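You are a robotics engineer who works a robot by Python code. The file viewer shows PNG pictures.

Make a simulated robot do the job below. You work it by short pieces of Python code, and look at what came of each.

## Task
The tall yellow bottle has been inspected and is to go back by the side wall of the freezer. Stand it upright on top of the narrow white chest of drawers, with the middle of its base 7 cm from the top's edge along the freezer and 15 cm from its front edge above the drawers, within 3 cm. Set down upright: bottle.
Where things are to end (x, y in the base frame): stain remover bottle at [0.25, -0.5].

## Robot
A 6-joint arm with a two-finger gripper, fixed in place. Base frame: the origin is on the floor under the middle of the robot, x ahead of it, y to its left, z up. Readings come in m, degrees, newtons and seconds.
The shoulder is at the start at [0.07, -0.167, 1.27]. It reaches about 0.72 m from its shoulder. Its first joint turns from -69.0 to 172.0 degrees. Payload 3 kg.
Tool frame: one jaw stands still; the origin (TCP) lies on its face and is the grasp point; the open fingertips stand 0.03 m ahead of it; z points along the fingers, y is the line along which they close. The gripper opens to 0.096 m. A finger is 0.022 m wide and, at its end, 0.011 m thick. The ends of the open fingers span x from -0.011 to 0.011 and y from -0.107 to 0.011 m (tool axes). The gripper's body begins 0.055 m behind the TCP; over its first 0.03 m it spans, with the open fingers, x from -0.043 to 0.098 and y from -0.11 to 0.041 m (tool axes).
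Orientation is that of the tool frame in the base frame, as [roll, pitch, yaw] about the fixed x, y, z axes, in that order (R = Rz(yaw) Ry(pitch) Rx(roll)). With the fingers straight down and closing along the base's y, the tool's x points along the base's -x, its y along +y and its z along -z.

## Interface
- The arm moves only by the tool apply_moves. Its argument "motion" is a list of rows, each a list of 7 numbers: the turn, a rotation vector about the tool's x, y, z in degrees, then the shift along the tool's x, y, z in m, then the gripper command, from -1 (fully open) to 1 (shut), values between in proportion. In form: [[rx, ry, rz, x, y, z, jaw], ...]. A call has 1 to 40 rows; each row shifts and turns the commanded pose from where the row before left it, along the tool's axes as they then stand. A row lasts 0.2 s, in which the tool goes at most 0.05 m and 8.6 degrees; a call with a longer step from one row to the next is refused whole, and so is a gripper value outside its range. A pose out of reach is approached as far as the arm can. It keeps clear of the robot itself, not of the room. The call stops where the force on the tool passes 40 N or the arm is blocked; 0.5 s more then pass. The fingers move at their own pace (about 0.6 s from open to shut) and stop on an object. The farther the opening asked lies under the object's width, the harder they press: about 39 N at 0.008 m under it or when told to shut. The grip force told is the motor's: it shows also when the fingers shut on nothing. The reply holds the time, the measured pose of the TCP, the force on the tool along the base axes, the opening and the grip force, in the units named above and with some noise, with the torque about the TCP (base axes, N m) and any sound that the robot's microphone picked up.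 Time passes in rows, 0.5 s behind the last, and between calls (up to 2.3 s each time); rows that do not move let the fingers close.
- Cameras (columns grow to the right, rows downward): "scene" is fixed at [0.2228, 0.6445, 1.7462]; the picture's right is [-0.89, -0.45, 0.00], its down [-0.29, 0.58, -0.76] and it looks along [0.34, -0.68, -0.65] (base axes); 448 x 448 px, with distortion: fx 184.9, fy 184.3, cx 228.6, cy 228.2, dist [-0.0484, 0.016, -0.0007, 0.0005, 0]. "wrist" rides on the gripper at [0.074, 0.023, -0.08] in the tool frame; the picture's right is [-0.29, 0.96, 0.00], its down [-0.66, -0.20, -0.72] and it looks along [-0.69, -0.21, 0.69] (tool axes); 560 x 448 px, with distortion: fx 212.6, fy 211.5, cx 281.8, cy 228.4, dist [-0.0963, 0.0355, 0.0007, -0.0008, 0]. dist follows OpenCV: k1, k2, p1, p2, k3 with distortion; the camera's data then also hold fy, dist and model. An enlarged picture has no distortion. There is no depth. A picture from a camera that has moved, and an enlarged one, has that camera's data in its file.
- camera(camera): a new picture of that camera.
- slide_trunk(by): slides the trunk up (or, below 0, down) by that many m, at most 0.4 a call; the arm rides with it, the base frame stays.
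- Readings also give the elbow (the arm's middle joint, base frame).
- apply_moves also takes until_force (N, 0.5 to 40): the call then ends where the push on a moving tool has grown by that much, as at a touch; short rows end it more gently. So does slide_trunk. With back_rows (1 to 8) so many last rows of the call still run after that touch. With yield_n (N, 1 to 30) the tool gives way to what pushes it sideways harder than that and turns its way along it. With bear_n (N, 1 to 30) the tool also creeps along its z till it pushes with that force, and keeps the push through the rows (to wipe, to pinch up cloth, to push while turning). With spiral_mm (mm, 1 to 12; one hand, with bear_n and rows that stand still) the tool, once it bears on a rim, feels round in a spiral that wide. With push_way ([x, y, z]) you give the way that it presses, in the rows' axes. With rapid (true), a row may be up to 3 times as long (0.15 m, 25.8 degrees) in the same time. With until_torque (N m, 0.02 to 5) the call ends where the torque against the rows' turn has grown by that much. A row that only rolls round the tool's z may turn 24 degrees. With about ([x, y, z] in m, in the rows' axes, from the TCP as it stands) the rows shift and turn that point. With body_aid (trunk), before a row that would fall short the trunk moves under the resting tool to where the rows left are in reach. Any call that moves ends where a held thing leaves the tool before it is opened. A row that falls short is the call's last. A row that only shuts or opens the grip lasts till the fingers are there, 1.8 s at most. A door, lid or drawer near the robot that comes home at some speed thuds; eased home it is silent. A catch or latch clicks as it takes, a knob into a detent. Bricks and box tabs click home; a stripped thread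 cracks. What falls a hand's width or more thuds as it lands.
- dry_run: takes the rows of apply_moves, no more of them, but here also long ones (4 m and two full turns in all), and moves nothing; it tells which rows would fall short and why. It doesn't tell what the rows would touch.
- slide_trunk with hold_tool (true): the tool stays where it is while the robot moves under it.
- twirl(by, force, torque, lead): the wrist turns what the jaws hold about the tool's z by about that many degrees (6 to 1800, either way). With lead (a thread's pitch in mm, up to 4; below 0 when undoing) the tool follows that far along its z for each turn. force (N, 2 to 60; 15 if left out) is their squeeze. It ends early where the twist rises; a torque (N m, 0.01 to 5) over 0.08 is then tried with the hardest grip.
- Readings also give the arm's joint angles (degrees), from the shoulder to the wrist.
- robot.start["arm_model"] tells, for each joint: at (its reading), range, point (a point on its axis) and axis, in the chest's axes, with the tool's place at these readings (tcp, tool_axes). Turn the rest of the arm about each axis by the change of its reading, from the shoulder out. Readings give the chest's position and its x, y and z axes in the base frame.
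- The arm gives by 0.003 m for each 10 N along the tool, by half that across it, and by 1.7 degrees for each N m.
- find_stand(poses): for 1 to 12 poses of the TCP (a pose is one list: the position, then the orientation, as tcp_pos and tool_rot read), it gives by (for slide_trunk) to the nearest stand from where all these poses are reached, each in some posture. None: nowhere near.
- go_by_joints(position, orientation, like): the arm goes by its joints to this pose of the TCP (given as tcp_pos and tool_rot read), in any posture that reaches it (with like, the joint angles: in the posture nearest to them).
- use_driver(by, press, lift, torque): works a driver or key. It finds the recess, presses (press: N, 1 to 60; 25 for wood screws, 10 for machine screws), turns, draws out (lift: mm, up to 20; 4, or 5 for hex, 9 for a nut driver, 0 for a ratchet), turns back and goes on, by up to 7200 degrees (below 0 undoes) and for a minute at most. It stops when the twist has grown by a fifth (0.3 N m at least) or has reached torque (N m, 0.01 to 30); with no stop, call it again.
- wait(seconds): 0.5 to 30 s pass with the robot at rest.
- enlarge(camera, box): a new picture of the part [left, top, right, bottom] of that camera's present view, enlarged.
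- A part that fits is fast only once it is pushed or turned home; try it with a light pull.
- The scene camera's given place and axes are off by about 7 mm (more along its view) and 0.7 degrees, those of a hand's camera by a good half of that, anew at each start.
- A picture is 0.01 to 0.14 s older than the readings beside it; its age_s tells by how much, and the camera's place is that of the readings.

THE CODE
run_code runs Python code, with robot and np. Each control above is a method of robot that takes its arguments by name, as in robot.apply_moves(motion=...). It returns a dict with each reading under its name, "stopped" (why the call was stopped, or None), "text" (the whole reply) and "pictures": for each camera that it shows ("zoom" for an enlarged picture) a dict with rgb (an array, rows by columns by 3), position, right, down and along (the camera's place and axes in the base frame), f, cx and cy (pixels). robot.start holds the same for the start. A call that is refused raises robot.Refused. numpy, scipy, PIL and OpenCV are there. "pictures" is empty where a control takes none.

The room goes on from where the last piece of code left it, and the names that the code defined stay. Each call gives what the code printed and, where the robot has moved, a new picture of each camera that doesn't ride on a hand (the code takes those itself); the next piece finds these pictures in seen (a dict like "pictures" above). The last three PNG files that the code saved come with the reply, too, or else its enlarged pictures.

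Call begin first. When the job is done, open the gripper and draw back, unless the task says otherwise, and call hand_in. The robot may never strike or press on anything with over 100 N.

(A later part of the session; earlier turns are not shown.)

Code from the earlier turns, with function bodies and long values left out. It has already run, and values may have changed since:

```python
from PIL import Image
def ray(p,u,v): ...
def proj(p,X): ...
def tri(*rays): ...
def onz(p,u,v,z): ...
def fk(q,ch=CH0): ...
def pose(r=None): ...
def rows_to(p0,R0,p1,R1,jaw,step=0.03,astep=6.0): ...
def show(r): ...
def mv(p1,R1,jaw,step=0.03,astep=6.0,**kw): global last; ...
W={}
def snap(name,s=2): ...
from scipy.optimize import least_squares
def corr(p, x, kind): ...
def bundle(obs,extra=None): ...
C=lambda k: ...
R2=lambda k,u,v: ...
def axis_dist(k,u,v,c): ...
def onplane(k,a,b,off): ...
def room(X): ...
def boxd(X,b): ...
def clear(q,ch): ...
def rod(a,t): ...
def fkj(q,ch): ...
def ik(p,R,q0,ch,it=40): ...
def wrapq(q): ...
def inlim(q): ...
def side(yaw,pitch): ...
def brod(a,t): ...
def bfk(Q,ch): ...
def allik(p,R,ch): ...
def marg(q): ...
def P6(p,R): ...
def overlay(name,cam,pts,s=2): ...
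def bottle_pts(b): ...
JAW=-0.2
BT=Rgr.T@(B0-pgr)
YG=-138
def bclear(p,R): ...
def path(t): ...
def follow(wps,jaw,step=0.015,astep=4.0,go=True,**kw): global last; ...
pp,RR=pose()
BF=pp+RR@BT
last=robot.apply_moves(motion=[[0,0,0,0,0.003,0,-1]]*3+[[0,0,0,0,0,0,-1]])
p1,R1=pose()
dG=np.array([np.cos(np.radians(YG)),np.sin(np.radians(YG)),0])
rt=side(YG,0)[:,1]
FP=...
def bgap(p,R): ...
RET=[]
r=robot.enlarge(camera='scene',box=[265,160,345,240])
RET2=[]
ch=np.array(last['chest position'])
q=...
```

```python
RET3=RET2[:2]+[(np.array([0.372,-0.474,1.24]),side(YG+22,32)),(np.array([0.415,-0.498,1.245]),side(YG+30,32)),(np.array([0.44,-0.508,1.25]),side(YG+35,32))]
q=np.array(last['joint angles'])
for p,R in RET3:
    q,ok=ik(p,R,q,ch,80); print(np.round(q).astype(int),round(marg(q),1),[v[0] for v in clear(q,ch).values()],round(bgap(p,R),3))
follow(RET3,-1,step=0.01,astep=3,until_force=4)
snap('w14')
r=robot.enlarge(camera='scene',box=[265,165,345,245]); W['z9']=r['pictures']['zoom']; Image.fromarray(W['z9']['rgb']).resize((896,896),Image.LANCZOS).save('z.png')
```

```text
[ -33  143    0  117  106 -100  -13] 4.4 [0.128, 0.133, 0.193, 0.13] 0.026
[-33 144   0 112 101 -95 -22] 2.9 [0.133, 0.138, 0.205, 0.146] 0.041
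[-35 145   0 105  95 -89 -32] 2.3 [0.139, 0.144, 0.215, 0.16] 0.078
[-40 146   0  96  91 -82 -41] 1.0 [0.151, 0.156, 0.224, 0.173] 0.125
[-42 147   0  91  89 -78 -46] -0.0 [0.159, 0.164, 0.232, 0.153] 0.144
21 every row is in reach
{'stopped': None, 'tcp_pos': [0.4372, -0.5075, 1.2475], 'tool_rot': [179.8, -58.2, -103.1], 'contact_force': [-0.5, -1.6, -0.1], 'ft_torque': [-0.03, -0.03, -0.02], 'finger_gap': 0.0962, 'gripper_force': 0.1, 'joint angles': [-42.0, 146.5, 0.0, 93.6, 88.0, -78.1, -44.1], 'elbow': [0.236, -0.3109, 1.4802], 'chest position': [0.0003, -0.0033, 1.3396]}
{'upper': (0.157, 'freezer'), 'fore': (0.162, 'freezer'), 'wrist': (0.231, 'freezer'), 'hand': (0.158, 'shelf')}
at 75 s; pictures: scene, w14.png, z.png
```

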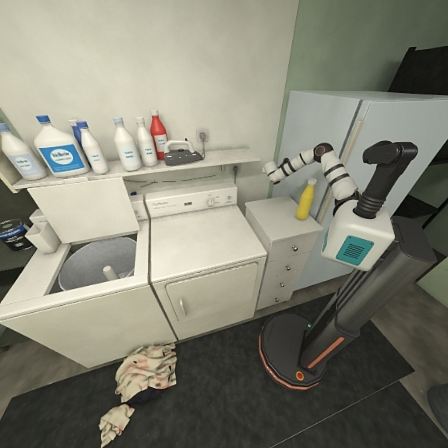

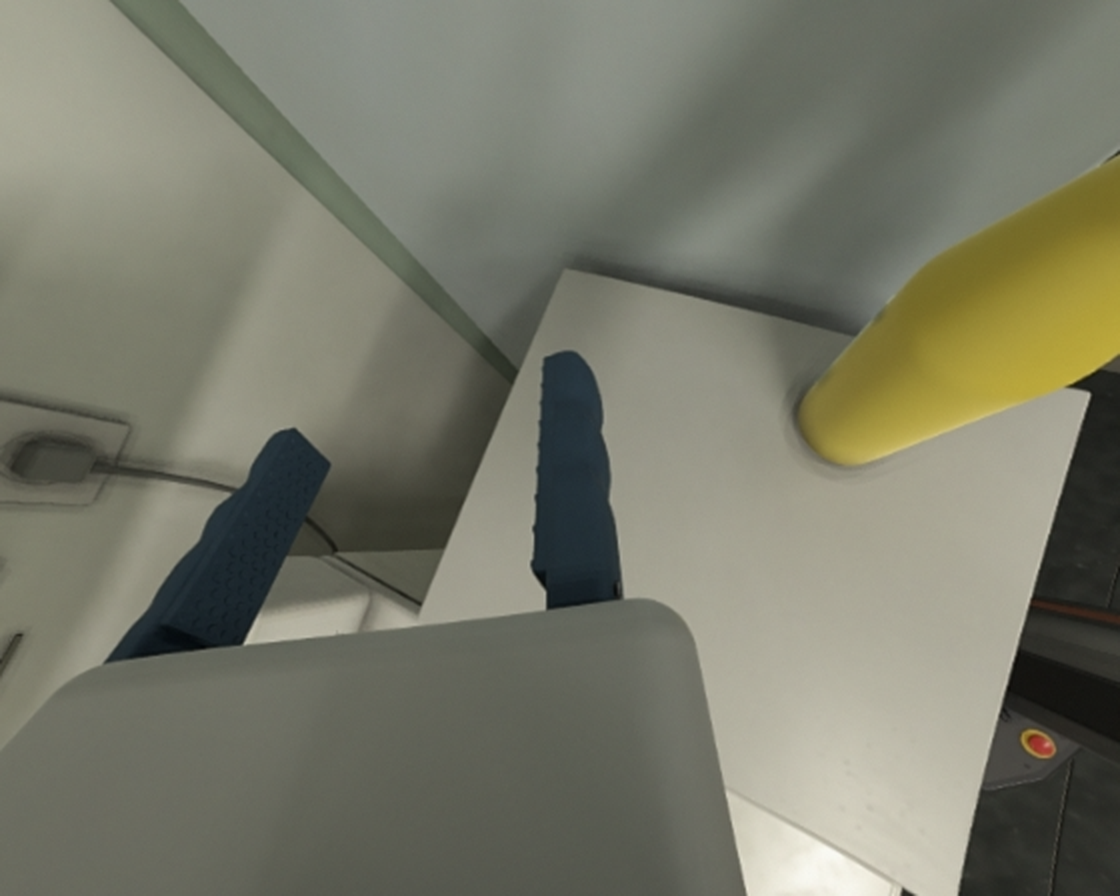

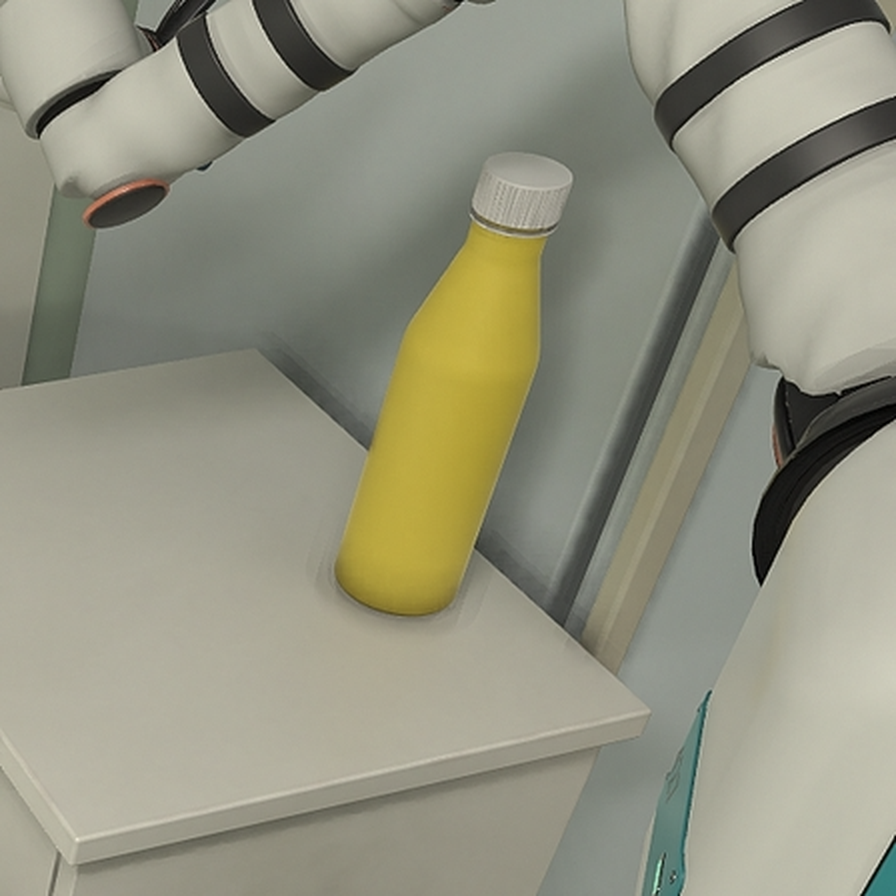

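```python
cap,e=tri(R2('z9',528,172),R2('w13',298,166)); print('cap',cap,e,room(cap))
pts=np.array([onz(C('z9'),a/2-.25,b/2-.25,0.992) for a,b in((335,573),(350,598),(380,611),(410,615),(440,610),(456,594))]+[onz(C('w14'),a/2-.25,b/2-.25,0.992) for a,b in((799,412),(803,435),(820,455),(845,465),(870,461))])
s_=least_squares(lambda c:np.linalg.norm(pts[:,:2]-c[:2],axis=1)-c[2],[.25,-.5,.035]); print('base circle',s_.x,room([*s_.x[:2],.986]))
print('corners now',room(np.array([onz(C('w14'),a/2-.25,b/2-.25,0.986) for a,b in((565,269),(1090,393))]+[onz(C('z9'),650/2-.25,712/2-.25,.986)])))
last=robot.wait(seconds=2); print(last['text'])
r=robot.enlarge(camera='scene',box=[0,90,340,430]); Image.fromarray(r['pictures']['zoom']['rgb']).resize((896,896),Image.LANCZOS).save('z.png')
```

```text
cap [ 0.2492 -0.5047  1.2681] [0.0001661595001956157, 0.00016615950019569726] [[ 0.1526 -0.074   1.2681]]
base circle [ 0.2484 -0.5017  0.036 ] [[ 0.15   -0.0755  0.986 ]]
corners now [[ 0.4395  0.0012  0.986 ]
 [-0.0027  0.0042  0.986 ]
 [ 0.0009 -0.0001  0.986 ]]
clock: 76.6
tcp_pos: [0.4373, -0.5074, 1.2475]
tool_rot: [179.7, -58.2, -103.0]
contact_force: [-0.2, 0.0, 0.7]
mean force: [0.0, -0.22, 0.04]
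ft_torque: [-0.03, -0.02, 0.01]
finger_gap: 0.0962
gripper_force: 0.0
joint angles: [-42.0, 146.6, 0.0, 93.6, 88.0, -78.1, -44.1]
elbow: [0.236, -0.3109, 1.4802]
trunk travel left (down, up): [-0.912, 0.028]
chest position: [0.0004, -0.0032, 1.3396]
chest axes: [[1.0, 0.0, -0.0009], [0.0, 1.0, 0.0024], [0.0009, -0.0024, 1.0]]
at 77 s; pictures: scene, z.png
```

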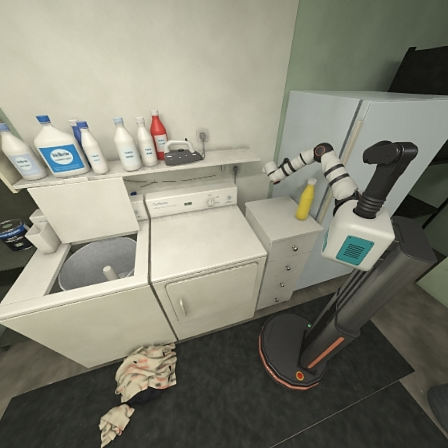

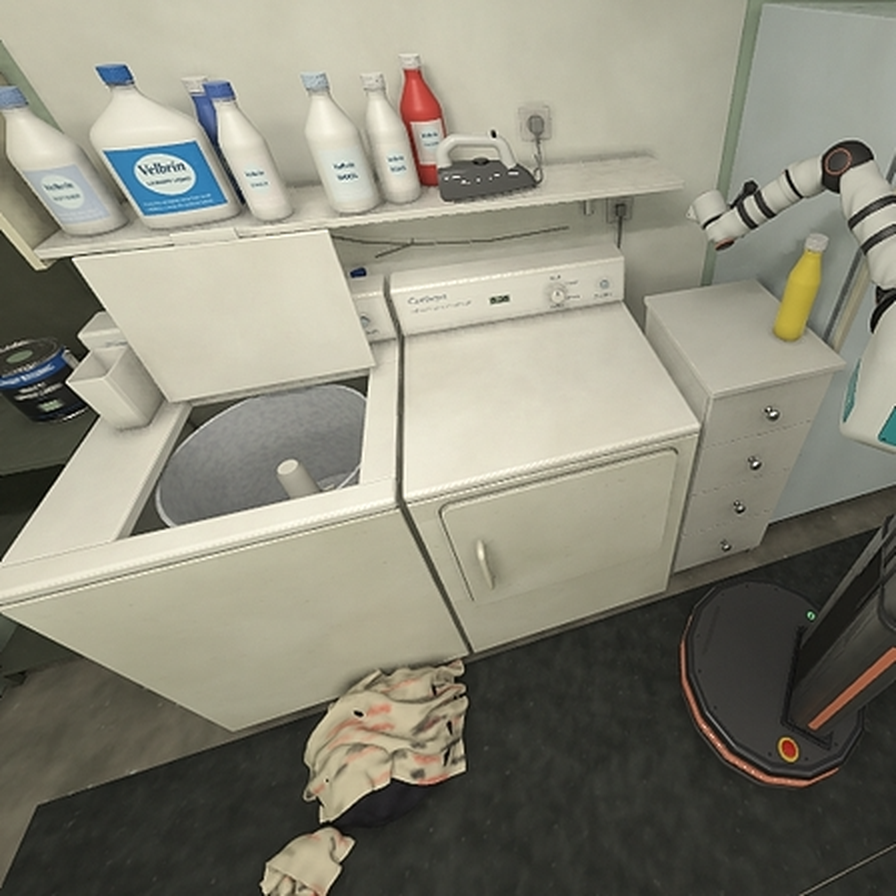

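Request:
hand_in()

```text
Handed in.
```

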